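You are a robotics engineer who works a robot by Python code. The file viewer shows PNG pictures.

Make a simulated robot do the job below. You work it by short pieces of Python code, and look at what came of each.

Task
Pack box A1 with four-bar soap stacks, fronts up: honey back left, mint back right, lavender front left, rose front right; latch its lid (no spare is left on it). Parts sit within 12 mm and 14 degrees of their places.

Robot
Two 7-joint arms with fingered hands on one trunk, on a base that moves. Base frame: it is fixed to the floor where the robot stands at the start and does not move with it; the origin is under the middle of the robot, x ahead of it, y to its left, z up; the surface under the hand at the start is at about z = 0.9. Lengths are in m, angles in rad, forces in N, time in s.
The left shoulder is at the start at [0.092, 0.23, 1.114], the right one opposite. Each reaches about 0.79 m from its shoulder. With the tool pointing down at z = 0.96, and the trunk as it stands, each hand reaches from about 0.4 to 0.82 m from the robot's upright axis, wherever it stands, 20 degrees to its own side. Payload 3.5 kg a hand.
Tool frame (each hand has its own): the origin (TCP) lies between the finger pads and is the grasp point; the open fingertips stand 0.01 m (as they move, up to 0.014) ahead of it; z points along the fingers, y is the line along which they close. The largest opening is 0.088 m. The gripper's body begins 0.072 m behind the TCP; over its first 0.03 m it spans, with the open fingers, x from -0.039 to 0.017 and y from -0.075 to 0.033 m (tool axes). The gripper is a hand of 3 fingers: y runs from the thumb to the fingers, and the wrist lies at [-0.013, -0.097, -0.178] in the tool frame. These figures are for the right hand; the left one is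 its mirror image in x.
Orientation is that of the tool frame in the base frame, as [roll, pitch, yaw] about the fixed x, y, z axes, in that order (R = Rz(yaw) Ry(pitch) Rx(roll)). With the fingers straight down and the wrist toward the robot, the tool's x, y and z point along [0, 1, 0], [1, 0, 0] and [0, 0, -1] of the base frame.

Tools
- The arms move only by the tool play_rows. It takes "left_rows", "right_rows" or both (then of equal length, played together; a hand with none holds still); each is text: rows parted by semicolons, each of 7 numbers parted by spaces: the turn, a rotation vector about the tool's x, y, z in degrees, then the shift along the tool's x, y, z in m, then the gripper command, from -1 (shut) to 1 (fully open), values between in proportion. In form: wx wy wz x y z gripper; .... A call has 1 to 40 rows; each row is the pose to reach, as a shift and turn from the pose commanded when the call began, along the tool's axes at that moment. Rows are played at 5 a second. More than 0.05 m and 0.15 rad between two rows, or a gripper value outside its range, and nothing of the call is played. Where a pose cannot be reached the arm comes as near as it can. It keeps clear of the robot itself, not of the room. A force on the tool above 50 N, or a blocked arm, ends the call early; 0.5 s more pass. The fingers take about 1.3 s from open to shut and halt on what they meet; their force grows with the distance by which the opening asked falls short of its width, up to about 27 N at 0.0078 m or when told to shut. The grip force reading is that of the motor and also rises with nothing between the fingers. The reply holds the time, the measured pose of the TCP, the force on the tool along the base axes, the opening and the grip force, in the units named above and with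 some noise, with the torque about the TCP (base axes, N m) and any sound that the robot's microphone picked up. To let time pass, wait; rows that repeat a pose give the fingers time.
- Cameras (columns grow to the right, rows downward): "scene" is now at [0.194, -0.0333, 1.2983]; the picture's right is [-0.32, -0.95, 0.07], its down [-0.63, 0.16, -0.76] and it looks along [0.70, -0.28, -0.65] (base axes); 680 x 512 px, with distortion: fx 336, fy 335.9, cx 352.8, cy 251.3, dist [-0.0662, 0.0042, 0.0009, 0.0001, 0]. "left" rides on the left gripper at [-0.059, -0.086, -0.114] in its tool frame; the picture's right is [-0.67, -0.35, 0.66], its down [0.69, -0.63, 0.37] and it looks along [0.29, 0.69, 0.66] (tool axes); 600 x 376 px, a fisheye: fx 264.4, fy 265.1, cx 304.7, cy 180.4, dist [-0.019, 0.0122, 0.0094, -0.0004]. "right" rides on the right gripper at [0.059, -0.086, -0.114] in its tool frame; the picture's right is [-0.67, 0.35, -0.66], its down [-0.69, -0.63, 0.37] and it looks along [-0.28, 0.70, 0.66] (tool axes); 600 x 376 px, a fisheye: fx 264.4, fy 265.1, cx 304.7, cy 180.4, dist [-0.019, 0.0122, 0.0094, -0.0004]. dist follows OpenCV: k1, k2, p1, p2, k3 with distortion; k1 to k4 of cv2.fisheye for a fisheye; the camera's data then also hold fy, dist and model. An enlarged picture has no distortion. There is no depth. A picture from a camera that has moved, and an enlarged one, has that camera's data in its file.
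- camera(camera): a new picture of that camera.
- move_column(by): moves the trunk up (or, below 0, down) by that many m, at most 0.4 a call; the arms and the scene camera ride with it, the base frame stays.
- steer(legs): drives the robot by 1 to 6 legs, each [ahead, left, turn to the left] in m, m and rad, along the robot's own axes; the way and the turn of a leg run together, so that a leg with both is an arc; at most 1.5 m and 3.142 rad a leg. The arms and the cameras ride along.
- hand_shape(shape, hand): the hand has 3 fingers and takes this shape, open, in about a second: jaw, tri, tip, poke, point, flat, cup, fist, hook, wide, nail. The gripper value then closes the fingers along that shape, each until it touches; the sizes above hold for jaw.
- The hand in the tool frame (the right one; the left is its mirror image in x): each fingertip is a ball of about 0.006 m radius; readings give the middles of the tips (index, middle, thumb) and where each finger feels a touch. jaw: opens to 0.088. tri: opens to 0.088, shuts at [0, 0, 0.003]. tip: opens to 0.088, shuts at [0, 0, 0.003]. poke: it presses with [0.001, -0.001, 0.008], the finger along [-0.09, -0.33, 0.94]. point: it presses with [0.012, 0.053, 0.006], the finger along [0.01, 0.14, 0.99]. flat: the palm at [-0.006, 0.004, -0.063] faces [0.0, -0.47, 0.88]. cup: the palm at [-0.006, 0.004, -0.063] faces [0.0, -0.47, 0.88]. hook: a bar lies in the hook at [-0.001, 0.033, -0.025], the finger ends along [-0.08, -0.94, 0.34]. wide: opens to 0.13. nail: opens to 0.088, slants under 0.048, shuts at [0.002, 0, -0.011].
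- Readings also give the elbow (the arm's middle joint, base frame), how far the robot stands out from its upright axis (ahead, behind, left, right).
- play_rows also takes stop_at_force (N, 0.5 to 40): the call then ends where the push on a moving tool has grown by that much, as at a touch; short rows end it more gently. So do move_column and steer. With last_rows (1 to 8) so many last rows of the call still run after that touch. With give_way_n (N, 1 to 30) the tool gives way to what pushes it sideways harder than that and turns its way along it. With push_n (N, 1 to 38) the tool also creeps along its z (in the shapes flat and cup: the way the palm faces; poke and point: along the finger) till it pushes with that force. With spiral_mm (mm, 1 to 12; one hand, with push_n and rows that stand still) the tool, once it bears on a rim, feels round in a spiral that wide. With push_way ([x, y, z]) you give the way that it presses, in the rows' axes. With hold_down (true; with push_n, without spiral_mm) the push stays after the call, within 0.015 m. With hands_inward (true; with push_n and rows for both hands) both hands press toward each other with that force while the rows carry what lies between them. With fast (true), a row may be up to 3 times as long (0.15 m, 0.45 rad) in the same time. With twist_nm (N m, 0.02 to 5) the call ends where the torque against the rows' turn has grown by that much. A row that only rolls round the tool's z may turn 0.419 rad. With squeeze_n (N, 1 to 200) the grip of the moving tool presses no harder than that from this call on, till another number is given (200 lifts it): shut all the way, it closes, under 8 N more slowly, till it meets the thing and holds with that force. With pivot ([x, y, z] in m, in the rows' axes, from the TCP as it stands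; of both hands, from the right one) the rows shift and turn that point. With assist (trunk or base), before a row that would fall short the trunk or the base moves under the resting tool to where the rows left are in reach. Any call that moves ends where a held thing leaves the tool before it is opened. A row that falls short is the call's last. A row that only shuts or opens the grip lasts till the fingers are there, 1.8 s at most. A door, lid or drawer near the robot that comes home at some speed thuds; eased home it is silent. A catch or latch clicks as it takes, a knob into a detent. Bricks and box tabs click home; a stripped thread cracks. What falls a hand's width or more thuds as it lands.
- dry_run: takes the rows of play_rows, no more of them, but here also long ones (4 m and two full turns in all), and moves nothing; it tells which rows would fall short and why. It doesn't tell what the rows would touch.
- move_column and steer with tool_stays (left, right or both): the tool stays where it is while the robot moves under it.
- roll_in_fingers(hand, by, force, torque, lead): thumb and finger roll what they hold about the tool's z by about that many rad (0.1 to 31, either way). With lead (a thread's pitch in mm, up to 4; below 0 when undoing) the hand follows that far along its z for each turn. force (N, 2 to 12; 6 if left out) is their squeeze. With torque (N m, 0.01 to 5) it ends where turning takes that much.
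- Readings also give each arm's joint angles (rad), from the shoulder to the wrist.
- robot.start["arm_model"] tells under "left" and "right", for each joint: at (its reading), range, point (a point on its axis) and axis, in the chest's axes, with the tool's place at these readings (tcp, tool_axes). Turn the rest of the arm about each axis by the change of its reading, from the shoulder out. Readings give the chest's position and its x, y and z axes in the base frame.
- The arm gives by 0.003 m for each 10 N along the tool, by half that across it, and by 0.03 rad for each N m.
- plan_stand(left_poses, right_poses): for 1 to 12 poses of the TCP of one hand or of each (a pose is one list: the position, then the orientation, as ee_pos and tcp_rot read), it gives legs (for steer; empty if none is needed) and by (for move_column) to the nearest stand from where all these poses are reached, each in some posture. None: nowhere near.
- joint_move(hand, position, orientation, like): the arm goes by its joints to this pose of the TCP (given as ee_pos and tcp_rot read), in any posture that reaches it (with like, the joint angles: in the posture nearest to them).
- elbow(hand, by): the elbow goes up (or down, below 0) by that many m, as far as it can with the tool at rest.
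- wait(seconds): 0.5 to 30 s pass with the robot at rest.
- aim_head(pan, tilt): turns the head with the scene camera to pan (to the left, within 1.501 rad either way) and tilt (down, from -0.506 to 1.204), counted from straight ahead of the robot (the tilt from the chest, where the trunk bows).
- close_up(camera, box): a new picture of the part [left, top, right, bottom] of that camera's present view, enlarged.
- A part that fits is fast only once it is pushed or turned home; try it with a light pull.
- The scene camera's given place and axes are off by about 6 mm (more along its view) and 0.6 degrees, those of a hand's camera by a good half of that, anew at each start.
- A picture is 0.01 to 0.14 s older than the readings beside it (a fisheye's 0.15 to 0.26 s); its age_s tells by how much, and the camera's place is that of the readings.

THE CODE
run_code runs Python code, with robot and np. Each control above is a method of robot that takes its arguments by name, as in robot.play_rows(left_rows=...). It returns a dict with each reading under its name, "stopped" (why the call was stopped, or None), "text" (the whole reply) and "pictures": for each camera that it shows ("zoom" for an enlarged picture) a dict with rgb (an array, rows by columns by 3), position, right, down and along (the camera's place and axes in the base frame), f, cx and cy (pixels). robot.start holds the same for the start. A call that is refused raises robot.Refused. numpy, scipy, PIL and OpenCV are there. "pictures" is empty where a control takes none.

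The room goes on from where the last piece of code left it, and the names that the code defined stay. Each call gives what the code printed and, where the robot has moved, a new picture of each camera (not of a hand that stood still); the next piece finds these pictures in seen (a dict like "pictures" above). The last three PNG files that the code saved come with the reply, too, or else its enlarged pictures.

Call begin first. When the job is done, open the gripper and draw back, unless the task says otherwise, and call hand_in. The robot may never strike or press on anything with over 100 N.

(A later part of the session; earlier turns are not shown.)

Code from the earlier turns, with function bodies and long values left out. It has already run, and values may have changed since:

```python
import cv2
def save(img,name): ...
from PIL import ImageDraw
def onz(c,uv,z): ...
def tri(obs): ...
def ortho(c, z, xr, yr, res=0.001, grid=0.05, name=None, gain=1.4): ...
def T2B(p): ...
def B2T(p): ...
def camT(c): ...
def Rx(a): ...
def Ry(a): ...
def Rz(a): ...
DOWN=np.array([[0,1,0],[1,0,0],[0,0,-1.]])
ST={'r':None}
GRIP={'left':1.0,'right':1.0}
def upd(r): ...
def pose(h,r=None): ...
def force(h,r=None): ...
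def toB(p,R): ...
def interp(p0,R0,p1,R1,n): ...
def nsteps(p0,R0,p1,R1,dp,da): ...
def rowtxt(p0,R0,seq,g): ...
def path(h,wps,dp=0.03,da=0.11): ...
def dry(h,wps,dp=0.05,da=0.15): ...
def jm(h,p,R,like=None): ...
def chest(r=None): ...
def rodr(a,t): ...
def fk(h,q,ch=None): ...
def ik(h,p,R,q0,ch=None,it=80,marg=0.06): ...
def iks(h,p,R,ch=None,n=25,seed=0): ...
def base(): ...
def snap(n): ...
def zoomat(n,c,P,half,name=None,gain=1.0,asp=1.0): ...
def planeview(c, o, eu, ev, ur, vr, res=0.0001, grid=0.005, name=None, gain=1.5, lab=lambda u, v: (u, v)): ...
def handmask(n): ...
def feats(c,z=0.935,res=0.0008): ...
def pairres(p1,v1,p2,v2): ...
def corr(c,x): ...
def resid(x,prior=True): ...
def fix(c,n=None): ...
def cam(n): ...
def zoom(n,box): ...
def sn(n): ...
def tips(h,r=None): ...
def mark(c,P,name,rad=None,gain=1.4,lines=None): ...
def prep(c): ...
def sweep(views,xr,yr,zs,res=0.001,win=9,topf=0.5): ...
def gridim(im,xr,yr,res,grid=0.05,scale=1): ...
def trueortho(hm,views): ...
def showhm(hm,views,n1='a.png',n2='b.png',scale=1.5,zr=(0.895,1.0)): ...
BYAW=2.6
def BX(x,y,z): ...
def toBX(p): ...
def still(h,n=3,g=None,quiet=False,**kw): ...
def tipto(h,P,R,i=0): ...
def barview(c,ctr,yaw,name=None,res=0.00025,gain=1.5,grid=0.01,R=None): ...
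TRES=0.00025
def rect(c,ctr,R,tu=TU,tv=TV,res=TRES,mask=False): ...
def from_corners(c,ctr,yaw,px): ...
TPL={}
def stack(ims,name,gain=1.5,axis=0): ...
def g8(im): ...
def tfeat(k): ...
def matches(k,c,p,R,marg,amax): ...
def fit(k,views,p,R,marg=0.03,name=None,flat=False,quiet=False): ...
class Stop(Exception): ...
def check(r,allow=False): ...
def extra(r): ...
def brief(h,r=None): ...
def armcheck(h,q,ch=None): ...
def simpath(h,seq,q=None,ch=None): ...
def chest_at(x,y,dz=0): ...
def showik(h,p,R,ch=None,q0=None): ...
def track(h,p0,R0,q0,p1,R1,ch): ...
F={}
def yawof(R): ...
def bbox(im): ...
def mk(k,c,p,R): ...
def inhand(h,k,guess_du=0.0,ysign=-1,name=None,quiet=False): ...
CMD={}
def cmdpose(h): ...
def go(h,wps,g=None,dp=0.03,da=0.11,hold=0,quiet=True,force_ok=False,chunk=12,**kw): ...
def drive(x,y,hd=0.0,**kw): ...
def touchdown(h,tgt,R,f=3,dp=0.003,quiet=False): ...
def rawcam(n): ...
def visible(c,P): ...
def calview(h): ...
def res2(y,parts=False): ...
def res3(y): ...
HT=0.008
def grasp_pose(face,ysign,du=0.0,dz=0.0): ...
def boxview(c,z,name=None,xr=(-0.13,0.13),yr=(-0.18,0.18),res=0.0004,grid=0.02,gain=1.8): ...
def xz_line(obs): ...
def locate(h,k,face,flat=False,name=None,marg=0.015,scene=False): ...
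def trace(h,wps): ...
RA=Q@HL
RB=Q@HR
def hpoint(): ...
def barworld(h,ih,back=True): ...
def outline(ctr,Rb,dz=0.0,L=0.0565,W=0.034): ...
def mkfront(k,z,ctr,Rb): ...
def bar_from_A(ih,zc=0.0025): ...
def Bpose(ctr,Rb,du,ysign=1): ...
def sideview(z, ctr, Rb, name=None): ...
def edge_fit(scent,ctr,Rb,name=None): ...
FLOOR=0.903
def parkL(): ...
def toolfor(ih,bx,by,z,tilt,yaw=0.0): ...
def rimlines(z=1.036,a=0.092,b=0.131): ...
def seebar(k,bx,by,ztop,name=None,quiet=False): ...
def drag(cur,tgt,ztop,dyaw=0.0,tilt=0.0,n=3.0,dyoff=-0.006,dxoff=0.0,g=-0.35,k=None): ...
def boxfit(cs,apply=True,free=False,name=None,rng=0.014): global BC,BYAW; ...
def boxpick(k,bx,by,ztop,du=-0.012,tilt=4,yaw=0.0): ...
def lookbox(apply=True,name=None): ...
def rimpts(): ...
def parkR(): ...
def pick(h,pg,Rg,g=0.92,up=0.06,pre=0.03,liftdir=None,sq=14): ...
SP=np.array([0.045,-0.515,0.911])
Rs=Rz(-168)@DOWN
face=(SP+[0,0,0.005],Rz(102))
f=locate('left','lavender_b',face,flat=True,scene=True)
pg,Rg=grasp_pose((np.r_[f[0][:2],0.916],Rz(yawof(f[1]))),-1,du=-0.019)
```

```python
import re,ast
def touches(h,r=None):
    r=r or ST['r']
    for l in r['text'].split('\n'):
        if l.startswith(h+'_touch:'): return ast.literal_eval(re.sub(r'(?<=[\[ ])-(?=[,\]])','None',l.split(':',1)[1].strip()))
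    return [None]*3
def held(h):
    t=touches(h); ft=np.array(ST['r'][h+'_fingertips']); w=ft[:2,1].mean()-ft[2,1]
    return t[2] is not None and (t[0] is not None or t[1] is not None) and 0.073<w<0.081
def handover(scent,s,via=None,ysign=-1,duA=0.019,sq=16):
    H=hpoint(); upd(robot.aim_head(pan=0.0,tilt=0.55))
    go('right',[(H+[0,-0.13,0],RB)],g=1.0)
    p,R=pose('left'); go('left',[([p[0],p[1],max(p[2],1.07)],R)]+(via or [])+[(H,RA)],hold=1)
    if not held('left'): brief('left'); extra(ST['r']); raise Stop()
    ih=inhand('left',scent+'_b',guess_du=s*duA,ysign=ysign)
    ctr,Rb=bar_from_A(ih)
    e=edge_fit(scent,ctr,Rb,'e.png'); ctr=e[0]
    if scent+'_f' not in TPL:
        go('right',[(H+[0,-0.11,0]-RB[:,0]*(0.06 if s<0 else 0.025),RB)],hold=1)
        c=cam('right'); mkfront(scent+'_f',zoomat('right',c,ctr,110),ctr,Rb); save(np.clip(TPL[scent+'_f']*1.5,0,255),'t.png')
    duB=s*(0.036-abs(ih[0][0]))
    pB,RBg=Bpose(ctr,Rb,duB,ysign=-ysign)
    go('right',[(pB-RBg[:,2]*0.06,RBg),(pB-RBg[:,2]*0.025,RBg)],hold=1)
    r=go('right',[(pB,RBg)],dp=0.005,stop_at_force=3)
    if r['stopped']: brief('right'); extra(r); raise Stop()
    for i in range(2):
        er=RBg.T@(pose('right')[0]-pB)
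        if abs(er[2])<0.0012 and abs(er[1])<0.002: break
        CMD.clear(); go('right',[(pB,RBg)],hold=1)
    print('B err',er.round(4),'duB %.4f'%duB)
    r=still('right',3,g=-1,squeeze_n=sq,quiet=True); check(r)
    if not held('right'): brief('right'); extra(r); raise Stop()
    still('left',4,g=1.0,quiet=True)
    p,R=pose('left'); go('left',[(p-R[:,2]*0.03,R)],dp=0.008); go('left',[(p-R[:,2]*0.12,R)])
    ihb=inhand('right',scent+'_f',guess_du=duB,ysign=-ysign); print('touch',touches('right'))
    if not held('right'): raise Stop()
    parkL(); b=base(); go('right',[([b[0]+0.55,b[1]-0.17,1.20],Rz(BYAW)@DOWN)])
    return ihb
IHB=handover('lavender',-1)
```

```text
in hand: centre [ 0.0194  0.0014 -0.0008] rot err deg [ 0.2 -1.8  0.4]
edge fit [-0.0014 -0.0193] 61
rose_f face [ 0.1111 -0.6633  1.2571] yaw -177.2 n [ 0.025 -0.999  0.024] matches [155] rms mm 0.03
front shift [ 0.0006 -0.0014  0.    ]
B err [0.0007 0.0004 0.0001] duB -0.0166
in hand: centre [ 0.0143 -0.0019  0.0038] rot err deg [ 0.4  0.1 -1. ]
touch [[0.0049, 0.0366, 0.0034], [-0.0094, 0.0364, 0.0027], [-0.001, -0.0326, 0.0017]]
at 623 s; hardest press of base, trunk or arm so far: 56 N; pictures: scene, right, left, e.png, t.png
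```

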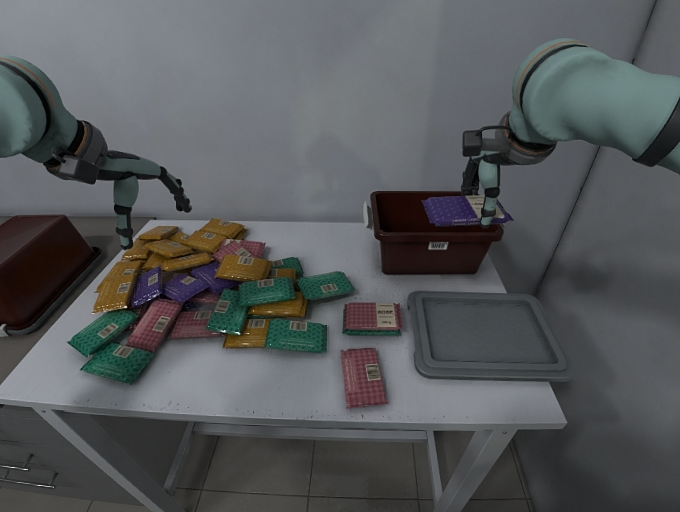

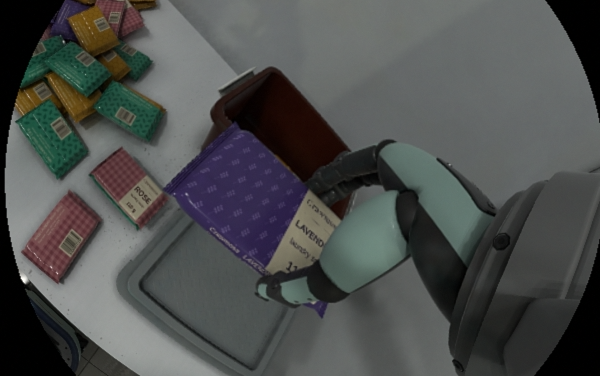

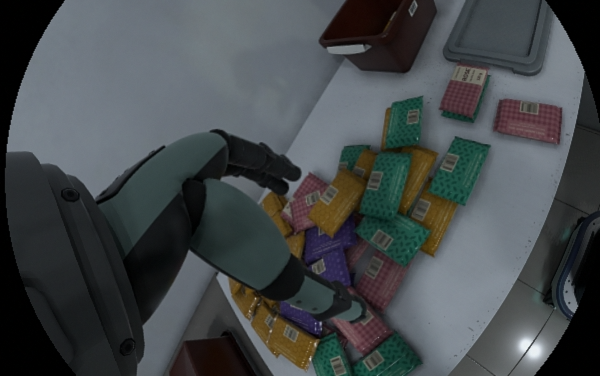

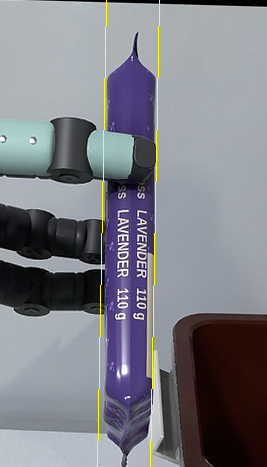

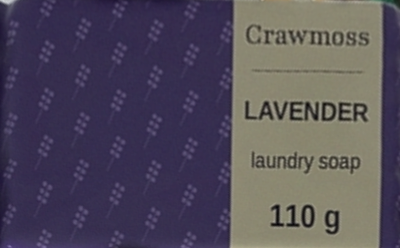

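```python
STB=(-0.245,-0.64)
def tostand():
    b=base()
    if abs(b[0]-STB[0])>0.012 or abs(b[1]-STB[1])>0.02 or abs(b[2])>0.03: drive(*STB)
def gpath(h,wps,g1,n,hold=1,**kw):
    p0,R0,cnt=cmdpose(h); seq=interp(*pose(h),wps[0],wps[1],n); gs=list(np.linspace(GRIP[h],g1,n+1)[1:])+[g1]*hold; seq+=[seq[-1]]*hold
    GRIP[h]=g1; r=upd(robot.play_rows(**{h+'_rows':rowtxt(p0,R0,seq,gs)},**kw)); CMD.pop(h,None); check(r,allow='stop_at_force' in kw)
    if not r['stopped']: CMD[h]=(wps[0],wps[1],cnt)
    return r
def pushfront(xt,by,zs,tilt=16):
    R=Rz(BYAW)@Ry(tilt)@DOWN; t=np.radians(tilt)
    p=BX(xt+0.040-0.035*np.cos(t)+0.003*np.sin(t),by+0.002,zs+0.0085+0.035*np.sin(t)+0.003*np.cos(t))
    r=gpath('right',(p,R),0.30,8,hold=2,stop_at_force=2.5)
    print('push: tips',toBX(tips('right'))[:,[0,2]].round(4).tolist(),'F',force('right').round(1),r['stopped'] is not None,touches('right'))
    pp,_=pose('right'); go('right',[(pp+Rz(BYAW)@np.array([0.003,0,0.004]),R),(pp+Rz(BYAW)@np.array([0.006,0,0.03]),R)],dp=0.006,hold=1)
def place_front(k,ih,by,layer,xt=-0.041,tilt=16):
    zs=FLOOR+0.016*(layer-1); t=np.radians(tilt); x0=-(0.0785+0.104*(zs-FLOOR+0.025))+0.051
    zc=zs+0.0072+0.0393*np.sin(t)
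    p,R,yc=toolfor(ih,x0,by,zc,tilt)
    go('right',[([p[0],p[1],1.12],R),([p[0],p[1],1.085],R)],hold=1)
    ih=inhand('right',k,guess_du=-ih[0][0],ysign=1); p,R,yc=toolfor(ih,x0,by,zc,tilt)
    go('right',[(p+Rz(BYAW)@np.array([0.004,0,0.075]),R)],dp=0.02,hold=1)
    r=go('right',[(p+[0,0,0.012],R)],dp=0.005,stop_at_force=3)
    if r['stopped']: brief('right'); extra(r); print(toBX(pose('right')[0])); raise Stop()
    r=go('right',[(p-[0,0,0.005],R)],dp=0.002,stop_at_force=2.5); dz=pose('right')[0][2]-p[2]
    print('touchdown dz %.4f'%dz,r['stopped'] is not None,'tips',toBX(tips('right')).round(4).tolist())
    if dz>0.005: brief('right'); extra(r); raise Stop()
    pp,_=pose('right'); p1=pp+R[:,1]*(yc+0.001)+[0,0,0.002]
    go('right',[(p1,R)],g=0.70,hold=4)
    q=toBX(p1); R=Rz(BYAW)@Ry(tilt)@DOWN; go('right',[(BX(q[0]+0.001,by+0.002,q[2]),R)],dp=0.005)
    pushfront(xt,by,zs,tilt)
    return seebar(k,xt,by,zs+0.016,'a.png')
tostand()
sb=place_front('lavender_f',IHB,0.059,1,xt=-0.0415)
```

```text
base [-0.2459 -0.6368  0.0033] None [0.611, 0.263, 0.55, 0.485]
  > right_touch: [[0.0059, 0.0349, 0.0038], [-0.0092, 0.0345, 0.0028], [0.0009, -0.034, 0.0028]]
in hand: centre [0.0139 0.0003 0.0053] rot err deg [ 0.6 -5.6 -0.7]
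touchdown dz 0.0025 True tips [[0.0049, 0.0495, 0.9124], [0.0061, 0.0352, 0.9125], [-0.067, 0.0451, 0.9351]]
push: tips [[-0.0012, 0.91], [-0.002, 0.9108], [-0.0681, 0.9295]] F [-0.6  0.9 -1. ] False [None, None, None]
lavender_f box xy [-0.0445  0.0581  0.9185] at nominal z [-0.0446  0.0583] yaw 3.5 tilt [-0.2 -0.1]
at 650 s; hardest press of base, trunk or arm so far: 56 N; pictures: scene, right, left, a.png
```

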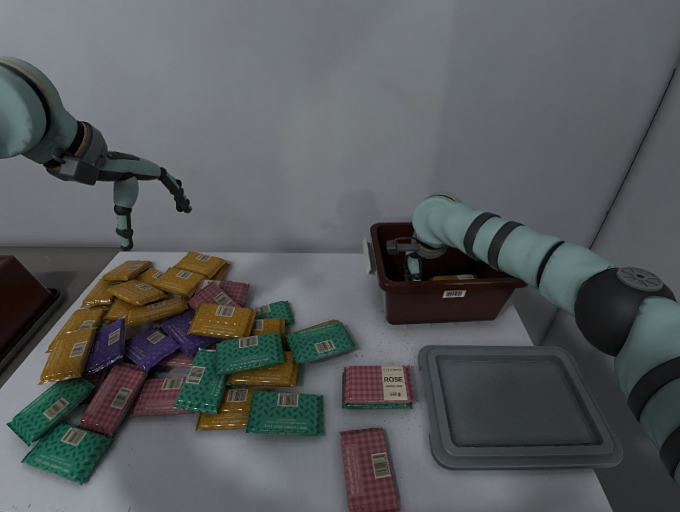

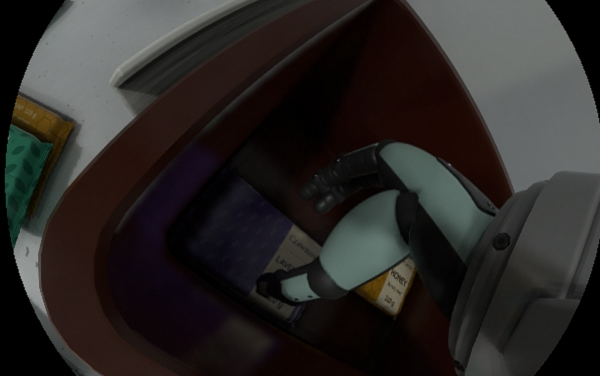

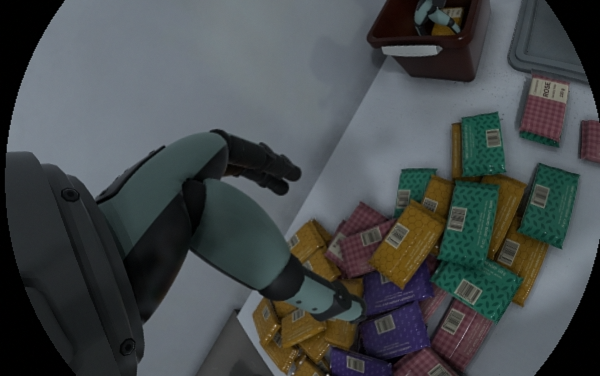

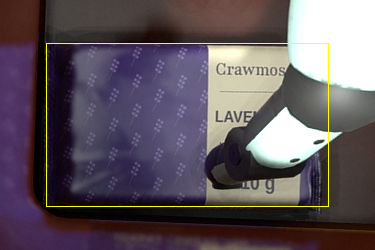

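```python
def repush(xt,by,layer,tilt=16,back=0.008):
    zs=FLOOR+0.016*(layer-1); R=Rz(BYAW)@Ry(tilt)@DOWN; t=np.radians(tilt)
    p=BX(xt+0.040-0.035*np.cos(t)+0.003*np.sin(t)+back,by+0.002,zs+0.0095+0.035*np.sin(t)+0.003*np.cos(t))
    go('right',[(p+[0,0,0.025],R)],g=0.30,dp=0.015,hold=2)
    r=go('right',[(p,R)],dp=0.003,stop_at_force=2.5)
    if pose('right')[0][2]-p[2]>0.003: brief('right'); extra(r); raise Stop()
    pushfront(xt,by,zs,tilt)
repush(-0.042,0.028,1)
def rise():
    pp,R=pose('right'); q=toBX(pp); go('right',[(BX(np.clip(q[0],-0.02,0.015),q[1],1.075),R)],dp=0.02)
rise(); c=lookbox()
seebar('lavender_f',-0.042,0.058,FLOOR+0.016); PARK=seebar('honey_f',0.02,-0.052,FLOOR+0.016)
def topview(ztop,name='a.png',gain=3.0):
    c=cam('right'); z=zoomat('right',c,BX(0,0,ztop),125); 
    I=planeview(z,BX(0,0,ztop),-Rz(BYAW)[:,1],Rz(BYAW)[:,0],(-0.14,0.14),(-0.10,0.10),res=0.0005,grid=None,gain=gain); D=ImageDraw.Draw(I)
    for sx in (1,-1):
        for sy in (1,-1):
            u=(0.14+sy*0.0588)/0.0005; v=(0.10-sx*0.0377)/0.0005; D.rectangle([u-113,v-66,u+113,v+66],outline=(255,255,0))
    I.save(name)
topview(FLOOR+0.016)
```

```text
push: tips [[-0.0017, 0.9105], [-0.0025, 0.9114], [-0.0692, 0.9309]] F [0.8 0.  1. ] False [None, [-0.0093, 0.0309, 0.0049], None]
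box shift [-0.0033  0.0025] yaw 1.62  n 97 nx+- 36 47 ny+- 14 0 med 0.37 mm
BC [ 0.43  -0.832  0.   ] BYAW 3.32
lavender_f box xy [-0.0383  0.0576  0.9189] at nominal z [-0.0383  0.0576] yaw 1.6 tilt [0.  0.3]
honey_f box xy [ 0.0192 -0.0573  0.9207] at nominal z [ 0.0196 -0.0574] yaw 1.4 tilt [-0.8  0.4]
at 671 s; hardest press of base, trunk or arm so far: 56 N; pictures: scene, right, a.png
```

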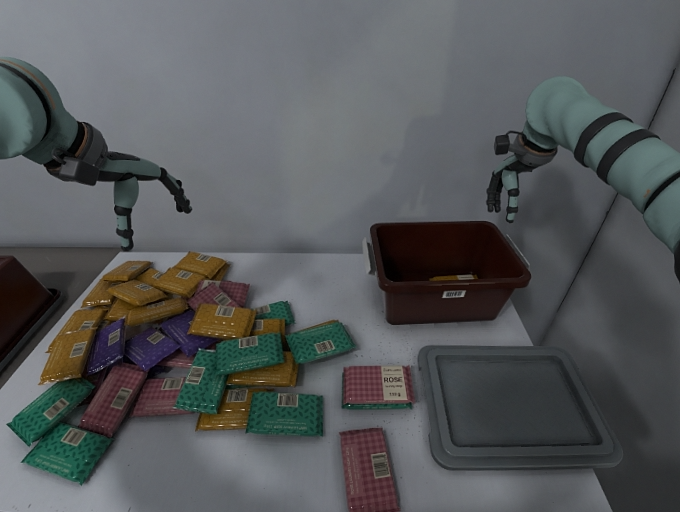

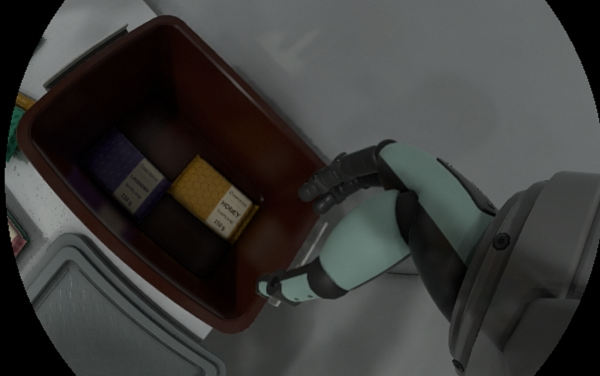

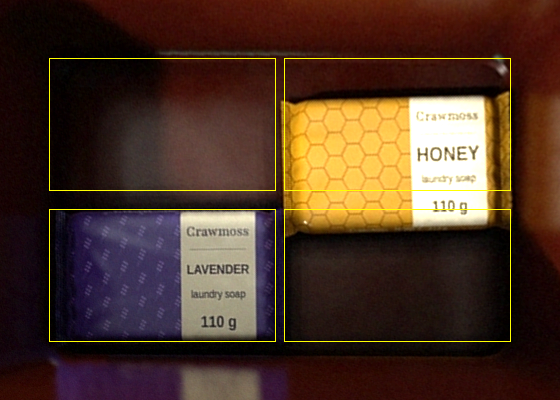

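```python
def boxpick(k,bx,by,ztop,du=-0.012,yaw=0.0):
    R=Rz(BYAW+yaw)@DOWN; p=BX(bx,by,ztop-HT+0.0028)+R[:,0]*du
    go('right',[([p[0],p[1],1.075],R)],g=0.75); go('right',[(p+[0,0,0.035],R)],dp=0.02,hold=1)
    r=go('right',[(p,R)],dp=0.004,stop_at_force=3)
    if pose('right')[0][2]-p[2]>0.002: brief('right'); extra(r); raise Stop()
    still('right',3,g=-1,squeeze_n=18,quiet=True)
    go('right',[(p+[0,0,0.04],R)],dp=0.006,hold=1)
    if not held('right'): raise Stop()
    return inhand('right',k,guess_du=du,ysign=1)
def place_back(k,ih,by,layer,tilt=None,inside=False,xb=None):
    zs=FLOOR+0.016*(layer-1); tilt=tilt if tilt is not None else (-7 if layer==1 else -10); t=np.radians(-tilt)
    zc=zs+0.016+0.001+0.0075+0.0378*np.sin(t)          # bar centre, thumb tip 1 mm over the front bar
    hd=zc-FLOOR+0.0525*np.sin(t)+0.012                    # height of the finger's outer knuckle
    x0=0.0785+0.104*hd-0.0015-(0.0525*np.cos(t)-0.012*np.sin(t))
    if xb is not None: x0=min(x0,xb)
    p,R,yc=toolfor(ih,x0,by,zc,tilt)
    if not inside:
        go('right',[([p[0]-0.004,p[1],1.12],R),([p[0]-0.004,p[1],1.085],R)],hold=1)
        ih=inhand('right',k,guess_du=-ih[0][0],ysign=1); p,R,yc=toolfor(ih,x0,by,zc,tilt)
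        go('right',[(p+[-0.002,0,0.05],R)],dp=0.02,hold=1)
    else: go('right',[(p+[-0.002,0,0.03],R)],dp=0.015,hold=1)
    r=go('right',[(p,R)],dp=0.003,stop_at_force=2.5); dz=pose('right')[0][2]-p[2]
    print('x0 %.4f dz %.4f'%(x0,dz),r['stopped'] is not None,'tips',toBX(tips('right')).round(4).tolist(),touches('right'))
    if dz>0.004: brief('right'); extra(r); raise Stop()
    pp,_=pose('right'); gpath('right',(pp+R[:,1]*(yc-0.0022),R),0.68,1,hold=4)
    print('open',toBX(tips('right')).round(4).tolist(),touches('right')); extra(ST['r'])
    pp,_=pose('right'); go('right',[(pp+[-0.002,0,0.025],R)],dp=0.008,hold=1)
    return seebar(k,x0,by,zs+0.016,'a.png')
IHB=boxpick('honey_f',0.0200,-0.0573,FLOOR+0.016,yaw=1.0)
sb=place_back('honey_f',IHB,0.058,1,inside=True)
```

```text
in hand: centre [ 0.0101 -0.0024  0.0029] rot err deg [-0.2 -1.4 -0.9]
x0 0.0313 dz 0.0001 False tips [[0.0695, 0.0514, 0.9359], [0.0702, 0.0379, 0.9365], [-0.0059, 0.0485, 0.9278]] [[0.0059, 0.0339, 0.0044], [-0.0086, 0.0343, 0.0024], [-0.0004, -0.0351, 0.0015]]
open [[0.0723, 0.0525, 0.9379], [0.0727, 0.0373, 0.938], [-0.0115, 0.0493, 0.9276]] [None, [-0.0104, 0.0562, -0.0066], None]
  > right_touch: [-, [-0.0104, 0.0562, -0.0066], -]
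honey_f box xy [0.039  0.0532 0.9195] at nominal z [0.0394 0.053 ] yaw 0.4 tilt [-0.2  0.1]
at 695 s; hardest press of base, trunk or arm so far: 56 N; pictures: scene, right, a.png
```

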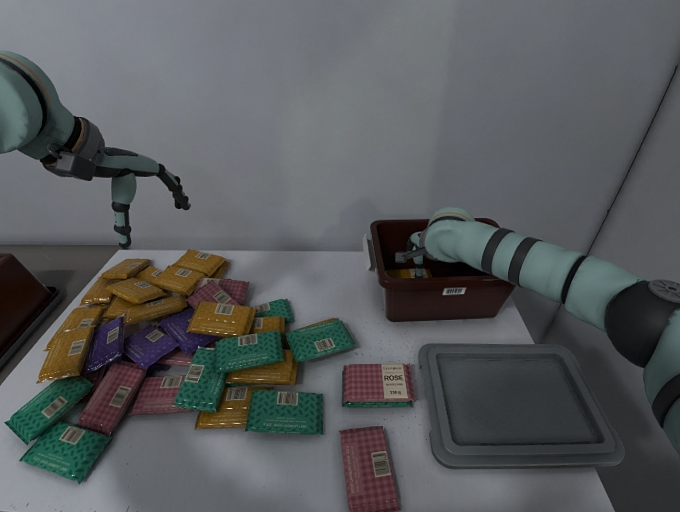

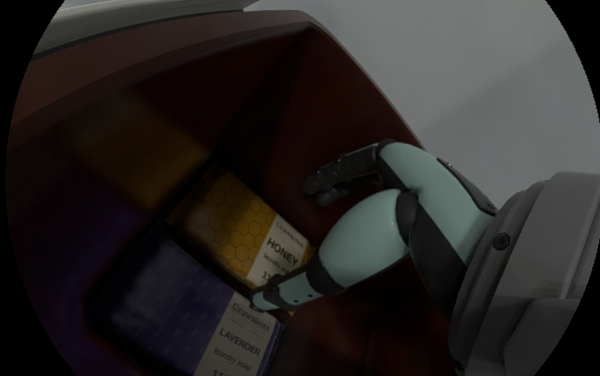

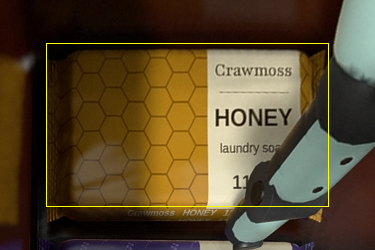

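```python
rise(); c=lookbox()
seebar('lavender_f',-0.040,0.058,FLOOR+0.016); sb=seebar('honey_f',0.038,0.055,FLOOR+0.016)
topview(FLOOR+0.016)
```

```text
box shift [0.0017 0.0003] yaw -0.69  n 102 nx+- 41 48 ny+- 13 0 med 0.10 mm
BC [ 0.4316 -0.8316  0.    ] BYAW 2.63
lavender_f box xy [-0.0396  0.0557  0.9202] at nominal z [-0.0394  0.056 ] yaw 1.2 tilt [0.4 0.2]
honey_f box xy [0.038  0.0529 0.9232] at nominal z [0.0394 0.0538] yaw 0.8 tilt [0.2 0.6]
at 707 s; hardest press of base, trunk or arm so far: 56 N; pictures: scene, right, a.png
```

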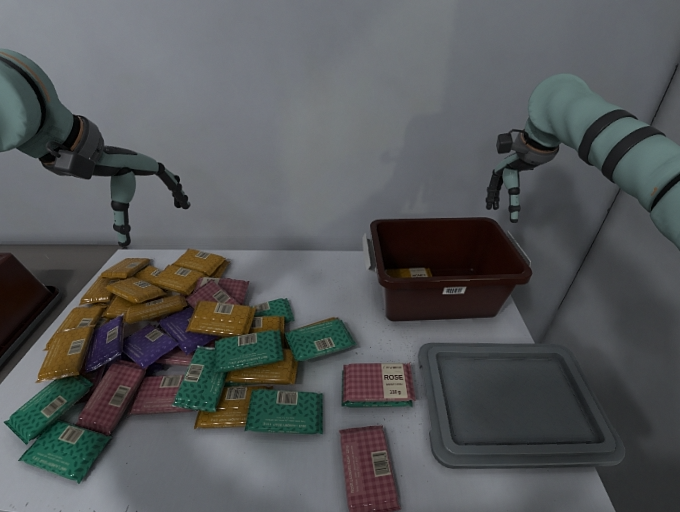

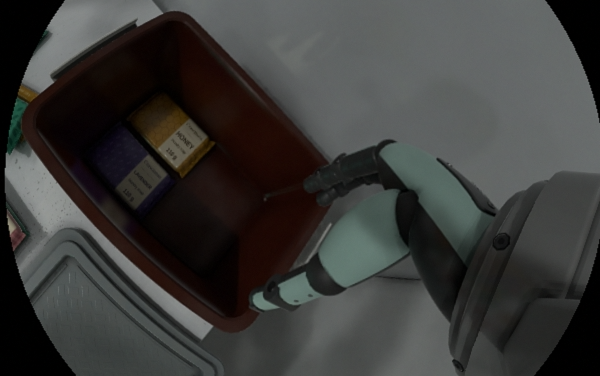

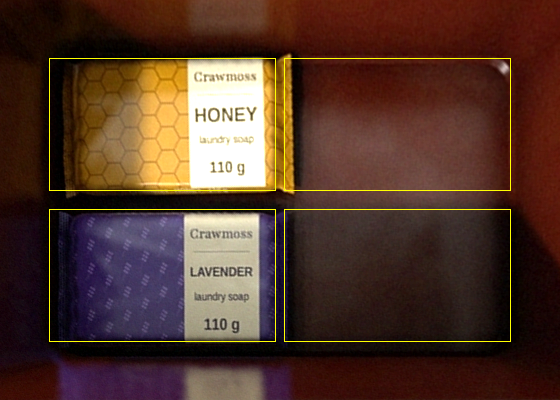

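```python
def shift_tpl(k,du):
    TPL[k]=cv2.warpAffine(TPL[k],np.array([[1,0,-du/TRES],[0,1,0.]]),(400,248),flags=cv2.INTER_LINEAR,borderMode=cv2.BORDER_REPLICATE)
shift_tpl('honey_f',0.002); shift_tpl('lavender_f',0.001)
def pushleft(bx,y_now,y_to,layer,tilt=0):
    zs=FLOOR+0.016*(layer-1); R=Rz(BYAW-6.8)@Ry(tilt)@DOWN; z=zs+0.0115+0.021*abs(np.sin(np.radians(tilt)))
    p0=BX(bx,y_now-0.0565-0.009-0.006,z); p1=BX(bx,y_to-0.0565-0.009,z)
    if pose('right')[0][2]>1.05: go('right',[([p0[0],p0[1],1.075],R)],g=-0.3)
    go('right',[(p0+[0,0,0.03],R)],g=-0.3,dp=0.02,hold=3)
    r=go('right',[(p0,R)],dp=0.004,stop_at_force=2.5)
    if pose('right')[0][2]-p0[2]>0.003: brief('right'); extra(r); raise Stop()
    r=go('right',[(p1,R)],dp=0.002,stop_at_force=2.5,hold=1)
    print('tips',toBX(tips('right')).round(4).tolist(),touches('right'),r['stopped'] is not None)
    pp,_=pose('right'); go('right',[(pp+[0,-0.004,0.002],R),(pp+[0,-0.006,0.03],R)],dp=0.008,hold=1)
pushleft(0.034,0.051,0.058,1)
sb=seebar('honey_f',0.038,0.055,FLOOR+0.016,'a.png')
```

```text
tips [[0.0568, -0.005, 0.9119], [0.055, -0.0194, 0.9121], [0.0146, -0.0046, 0.9117]] [None, None, [0.0052, -0.0227, 0.004]] False
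honey_f box xy [0.0388 0.0572 0.9209] at nominal z [0.0399 0.0572] yaw -0.2 tilt [-0.1  0.1]
at 722 s; hardest press of base, trunk or arm so far: 56 N; pictures: scene, right, a.png
```

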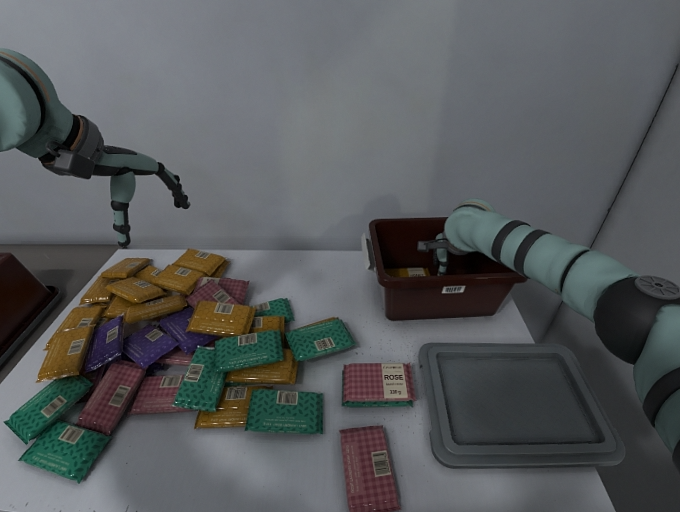

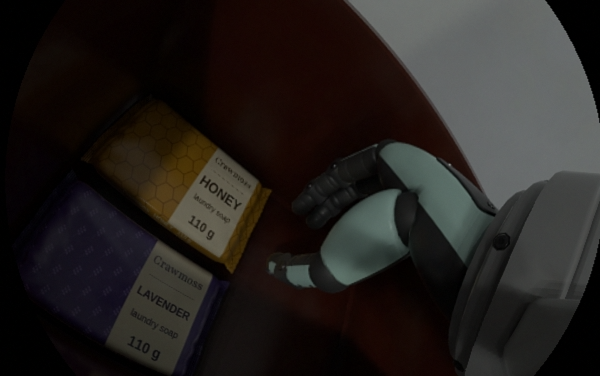

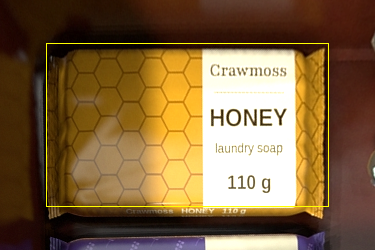

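```python
def pushleft_front(bx,y_now,y_to,layer):
    tilt=(23,20,14,6)[layer-1]; zs=FLOOR+0.016*(layer-1); R=Rz(BYAW)@Ry(tilt)@DOWN; t=np.radians(tilt)
    tip=np.array([0.005,0.0105,0.003]); 
    p0=BX(bx,y_now-0.0565-0.0055-0.006,zs+0.0088)-R@tip; p1=BX(bx,y_to-0.0565-0.0055,zs+0.0088)-R@tip
    if pose('right')[0][2]>1.05: go('right',[([p0[0],p0[1],1.075],R)],g=-0.8)
    else: go('right',[(pose('right')[0]+[0,0,0.02],R)],g=-0.8)
    go('right',[(p0+[0,0,0.03],R)],g=-0.8,dp=0.02,hold=3)
    r=go('right',[(p0,R)],dp=0.004,stop_at_force=2.5)
    if pose('right')[0][2]-p0[2]>0.003: brief('right'); extra(r); raise Stop()
    r=go('right',[(p1,R)],dp=0.002,stop_at_force=2.5,hold=1)
    print('tips',toBX(tips('right')).round(4).tolist(),touches('right'),r['stopped'] is not None)
    pp,_=pose('right'); go('right',[(pp+[0,-0.004,0.002],R),(pp+[0.01,-0.006,0.035],R)],dp=0.008,hold=1)
pushleft_front(-0.039,0.055,0.0585,1)
sb=seebar('lavender_f',-0.039,0.057,FLOOR+0.016)
rise(); c=lookbox()
face=(np.array([0.1977,-0.6879,0.932]),Rz(-89.4))
pg,Rg=grasp_pose(face,+1)
go('right',[([0.27,-0.78,1.12],DOWN),(pg+[0,-0.02,0.09],Rg)],g=0.92,hold=1,quiet=False)
f=locate('right','rose_f',face,flat=True,name='a.png')
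```

```text
PLAN WARN right [(1, ['ik 0.020']), (2, ['ik 0.047'])] [(2, ['ik 0.047'])] [ 1.56  0.29 -1.12  0.05  1.81 -1.41  0.41]
Traceback (most recent call last):
  File "code87", line 14, in <module>
    pushleft_front(-0.039,0.055,0.0585,1)
    ~~~~~~~~~~~~~~^^^^^^^^^^^^^^^^^^^^^^^
  File "code87", line 7, in pushleft_front
    else: go('right',[(pose('right')[0]+[0,0,0.02],R)],g=-0.8)
          ~~^^^^^^^^^^^^^^^^^^^^^^^^^^^^^^^^^^^^^^^^^^^^^^^^^^
  File "code45", line 14, in go
    if W: print('PLAN WARN',h,W[:2],W[-1:],q.round(2)); raise Stop()
                                                        ^^^^^^^^^^^^
Stop
at 722 s; hardest press of base, trunk or arm so far: 56 N; pictures: none, as the robot has not moved
```

```python
def pushleft_front(bx,y_now,y_to,layer):
    tilt=(23,20,14,6)[layer-1]; zs=FLOOR+0.016*(layer-1); R=Rz(BYAW)@Ry(tilt)@DOWN; t=np.radians(tilt)
    tip=np.array([0.005,0.0105,0.003]); 
    p0=BX(bx,y_now-0.0565-0.0055-0.006,zs+0.0088)-R@tip; p1=BX(bx,y_to-0.0565-0.0055,zs+0.0088)-R@tip
    if pose('right')[0][2]>1.05: go('right',[([p0[0],p0[1],1.075],R)],g=-0.8)
    go('right',[(p0+[0,0,0.055],R)],g=-0.8,dp=0.015,hold=3)
    r=go('right',[(p0,R)],dp=0.004,stop_at_force=2.5)
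    if pose('right')[0][2]-p0[2]>0.003: brief('right'); extra(r); raise Stop()
    r=go('right',[(p1,R)],dp=0.002,stop_at_force=2.5,hold=1)
    print('tips',toBX(tips('right')).round(4).tolist(),touches('right'),r['stopped'] is not None)
    pp,_=pose('right'); go('right',[(pp+[0,-0.004,0.002],R),(pp+[0.01,-0.006,0.035],R)],dp=0.008,hold=1)
pushleft_front(-0.039,0.055,0.0585,1)
sb=seebar('lavender_f',-0.039,0.057,FLOOR+0.016)
rise(); c=lookbox()
face=(np.array([0.1977,-0.6879,0.932]),Rz(-89.4))
pg,Rg=grasp_pose(face,+1)
go('right',[([0.27,-0.78,1.12],DOWN),(pg+[0,-0.02,0.09],Rg)],g=0.92,hold=1,quiet=False)
f=locate('right','rose_f',face,flat=True,name='a.png')
```

```text
tips [[-0.0392, -0.0036, 0.9103], [-0.0402, -0.0172, 0.9105], [-0.0588, -0.0083, 0.9203]] [[0.01, 0.0122, 0.0014], None, None] False
lavender_f box xy [-0.037   0.0581  0.9199] at nominal z [-0.0368  0.0582] yaw 1.9 tilt [-0.1  0.3]
box shift [0.0007 0.0028] yaw 0.56  n 100 nx+- 39 48 ny+- 13 0 med 0.19 mm
BC [ 0.4322 -0.8287  0.    ] BYAW 3.18
right p [ 0.1979 -0.7115  1.0174] z [ 0.    0.01 -1.  ] y [1.   0.01 0.  ] F [ 1.4 -0.3 -0.1] open 0.0824 gf 0.0 q [ 1.62  0.89 -1.46  2.18  1.45 -1.7   2.25] elb [ 0.08 -1.01  1.26] 
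rose_f face [ 0.1977 -0.6888  0.9319] yaw -89.4 n [ 0. -0.  1.] matches [381] rms mm 0.04
at 746 s; hardest press of base, trunk or arm so far: 56 N; pictures: scene, right, a.png
```

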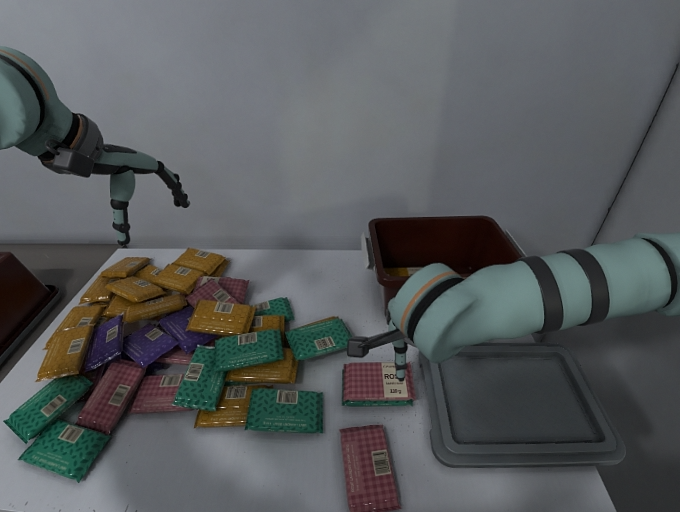

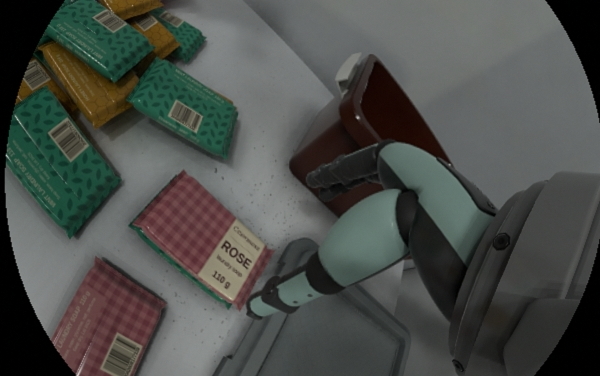

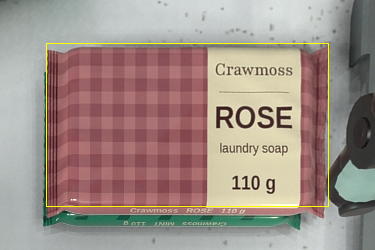

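```python
for k,x in (('lavender_f',-0.038),('honey_f',0.038)):
    P=BX(x,0.056,FLOOR+0.016); ff=fit(k,[c],P,Rz(BYAW-90),marg=0.01,quiet=True,flat=True)
    if ff: v=ff[0]-c['position']; print(k,toBX(c['position']+v*(P[2]-c['position'][2])/v[2]),yawof(ff[1])+90-BYAW)
planeview(c,BX(0,0,FLOOR+0.008),-Rz(BYAW)[:,1],Rz(BYAW)[:,0],(-0.14,0.14),(-0.10,0.10),res=0.0004,grid=0.02,gain=4,name='a.png')
pg,Rg=grasp_pose((np.r_[f[0][:2],0.932],Rz(yawof(f[1]))),+1,dz=-0.0005)
pick('right',pg,Rg,sq=18)
IHB=inhand('right','rose_f',ysign=1)
```

```text
lavender_f [-0.0396  0.0558  0.919 ] 3.027496499890752
honey_f [0.0386 0.055  0.919 ] -1.6775030864077323
right p [ 0.198  -0.6902  0.9275] z [-0.  0. -1.] y [ 1.    0.01 -0.  ] F [-0.6  0.5  1.2] open 0.066 gf 17.9 q [ 1.47  0.73 -1.57  2.06  1.2  -1.66  2.31] elb [ 0.09 -0.98  1.19] 
  > right_touch: [[0.0052, 0.0362, 0.0037], [-0.0088, 0.0358, 0.0033], [0.0015, -0.0331, 0.0034]]
lifted: opening 0.0654 [-1.  -0.5 -0.4]
in hand: centre [-0.0005  0.0005  0.003 ] rot err deg [ 0.  -0.7  0.5]
at 756 s; hardest press of base, trunk or arm so far: 56 N; pictures: scene, right, a.png
```

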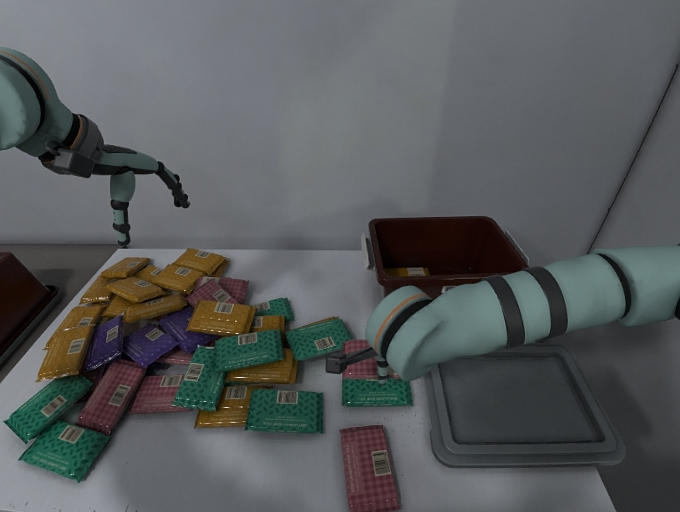

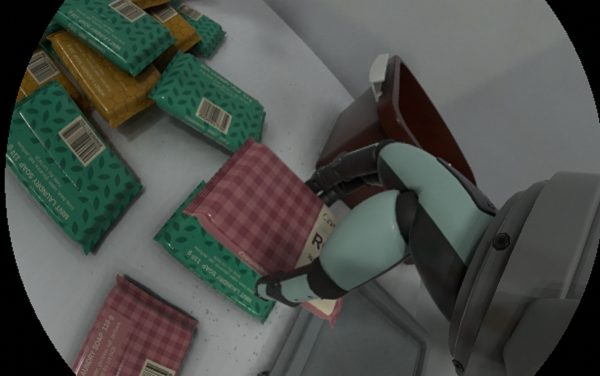

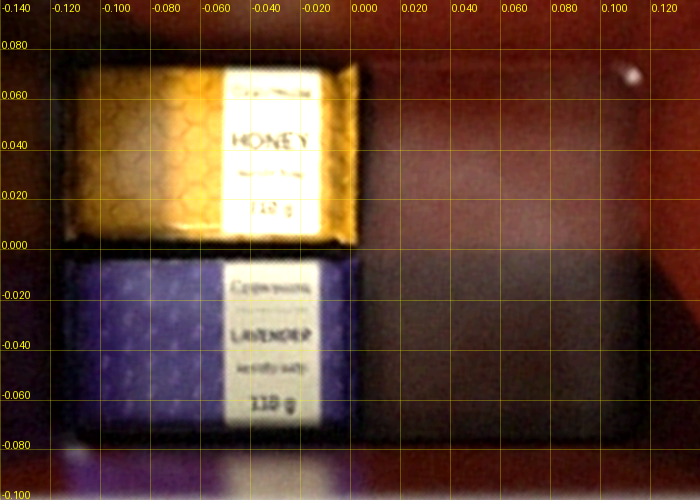

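```python
go('right',[([0.24,-0.76,1.12],DOWN)])
sb=place_front('rose_f',IHB,-0.060,1,xt=-0.0355)
rise(); c=lookbox()
def survey(L):
    for k,x,y,l in L: seebar(k+'_f',x,y,FLOOR+0.016*l)
survey([('lavender',-0.038,0.056,1),('honey',0.038,0.056,1),('rose',-0.036,-0.058,1)])
topview(FLOOR+0.016)
```

```text
in hand: centre [ 0.0004 -0.0012  0.0029] rot err deg [ 0.1 -0.2  0.3]
touchdown dz 0.0004 True tips [[0.0051, -0.0544, 0.9106], [0.0061, -0.0693, 0.9107], [-0.0668, -0.0598, 0.9319]]
push: tips [[0.0031, 0.9126], [0.0021, 0.9123], [-0.0644, 0.9311]] F [-0.4  0.3 -0.4] False [None, None, None]
rose_f box xy [-0.0389 -0.0553  0.9218] at nominal z [-0.0383 -0.0564] yaw 0.6 tilt [-0.1 -2.2]
box shift [0.0018 0.0021] yaw -0.07  n 109 nx+- 45 49 ny+- 15 0 med 0.18 mm
BC [ 0.4338 -0.8265  0.    ] BYAW 3.12
lavender_f box xy [-0.0391  0.0543  0.9204] at nominal z [-0.0389  0.0546] yaw 1.5 tilt [0.2 0.3]
honey_f box xy [0.037  0.0528 0.9234] at nominal z [0.0385 0.0538] yaw -1.0 tilt [0.2 0.5]
rose_f box xy [-0.0398 -0.0581  0.9217] at nominal z [-0.0396 -0.0583] yaw 0.7 tilt [ 0.3 -1.4]
at 794 s; hardest press of base, trunk or arm so far: 56 N; pictures: scene, right, a.png
```

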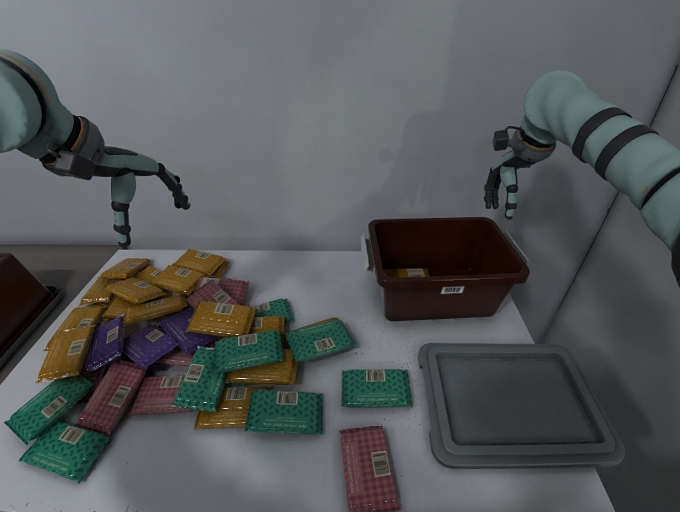

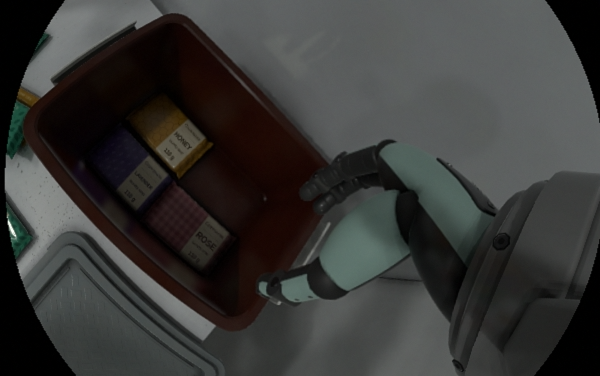

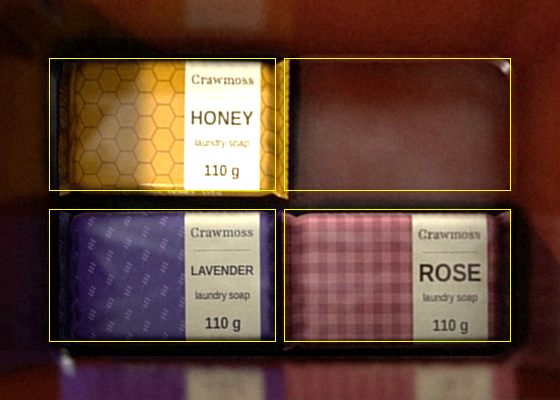

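```python
parkR()
cs=cam('scene'); zs_=zoomat('scene',cs,BX(0,0,1.03),85,asp=1.33); boxfit([zs_],apply=False,free=True)
face=(np.array([0.1986,-0.6865,0.916]),Rz(89.9))
def approach_pick(k,face,s,flat=False,ysign=-1,duA=0.019,dz=0.0,g=0.92,hover=0.075,via=None,go_on=True,name='a.png'):
    pg,Rg=grasp_pose(face,ysign,du=s*duA)
    ph=face[0]-Rg[:,2]*hover-Rg[:,0]*0.04
    go('left',(via or [])+[([ph[0],ph[1],max(ph[2]+0.05,1.08)],Rg),(ph,Rg)],g=g,hold=1)
    f=locate('left',k,face,flat=flat,scene=True,name=name)
    if f is None or np.linalg.norm(f[0]-face[0])>0.015: raise Stop()
    if flat: f=(np.r_[f[0][:2],face[0][2]],Rz(yawof(f[1])))
    pg,Rg=grasp_pose(f,ysign,du=s*duA,dz=dz)
    if go_on:
        go('left',[(pg-Rg[:,2]*0.06,Rg)]); pick('left',pg,Rg,g=g,sq=18)
    return f,pg,Rg
upd(robot.aim_head(pan=0.0,tilt=0.8))
f,pg,Rg=approach_pick('mint_b',face,+1,flat=True)
IHB=handover('mint',+1,sq=18)
```

```text
box shift [ 0.002  -0.0048] yaw 0.09 [0.0003 0.0013] n 92 nx+- 61 0 ny+- 7 24 med 0.23 mm
mint_b face [ 0.1957 -0.6858  0.9182] yaw 89.9 n [0.    0.002 1.   ] matches [151, 321] rms mm 0.16
left p [ 0.1954 -0.6671  0.9111] z [ 0.  0. -1.] y [ 1. -0.  0.] F [-0.1 -0.3 -0.1] open 0.0668 gf 17.4 q [ 1.55  0.46 -1.62  1.85  1.26 -1.68  2.4 ] elb [ 0.11 -0.38  1.19] 
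  > left_touch: [[-0.0052, 0.0364, 0.0038], [0.0086, 0.0348, 0.003], [-0.0003, -0.0339, 0.0031]]
lifted: opening 0.0664 [ 0.   0.4 -1.4]
in hand: centre [-0.0177  0.0023 -0.0006] rot err deg [ 0.1  1.1 -0. ]
edge fit [-0.0002 -0.0115] 82
rose_f face [ 0.2864 -0.6476  1.2818] yaw 177.4 n [-0.018 -0.999 -0.028] matches [171] rms mm 0.04
front shift [-0.0005 -0.0017  0.    ]
B err [ 0.0008 -0.0002 -0.0004] duB 0.0183
in hand: centre [-0.0194 -0.0035  0.0031] rot err deg [ 0.1  0.1 -0.6]
touch [[0.0051, 0.0335, 0.0035], [-0.0085, 0.0339, 0.0028], [-0.0006, -0.0348, 0.0027]]
at 843 s; hardest press of base, trunk or arm so far: 56 N; pictures: scene, right, left, a.png, e.png, t.png
```

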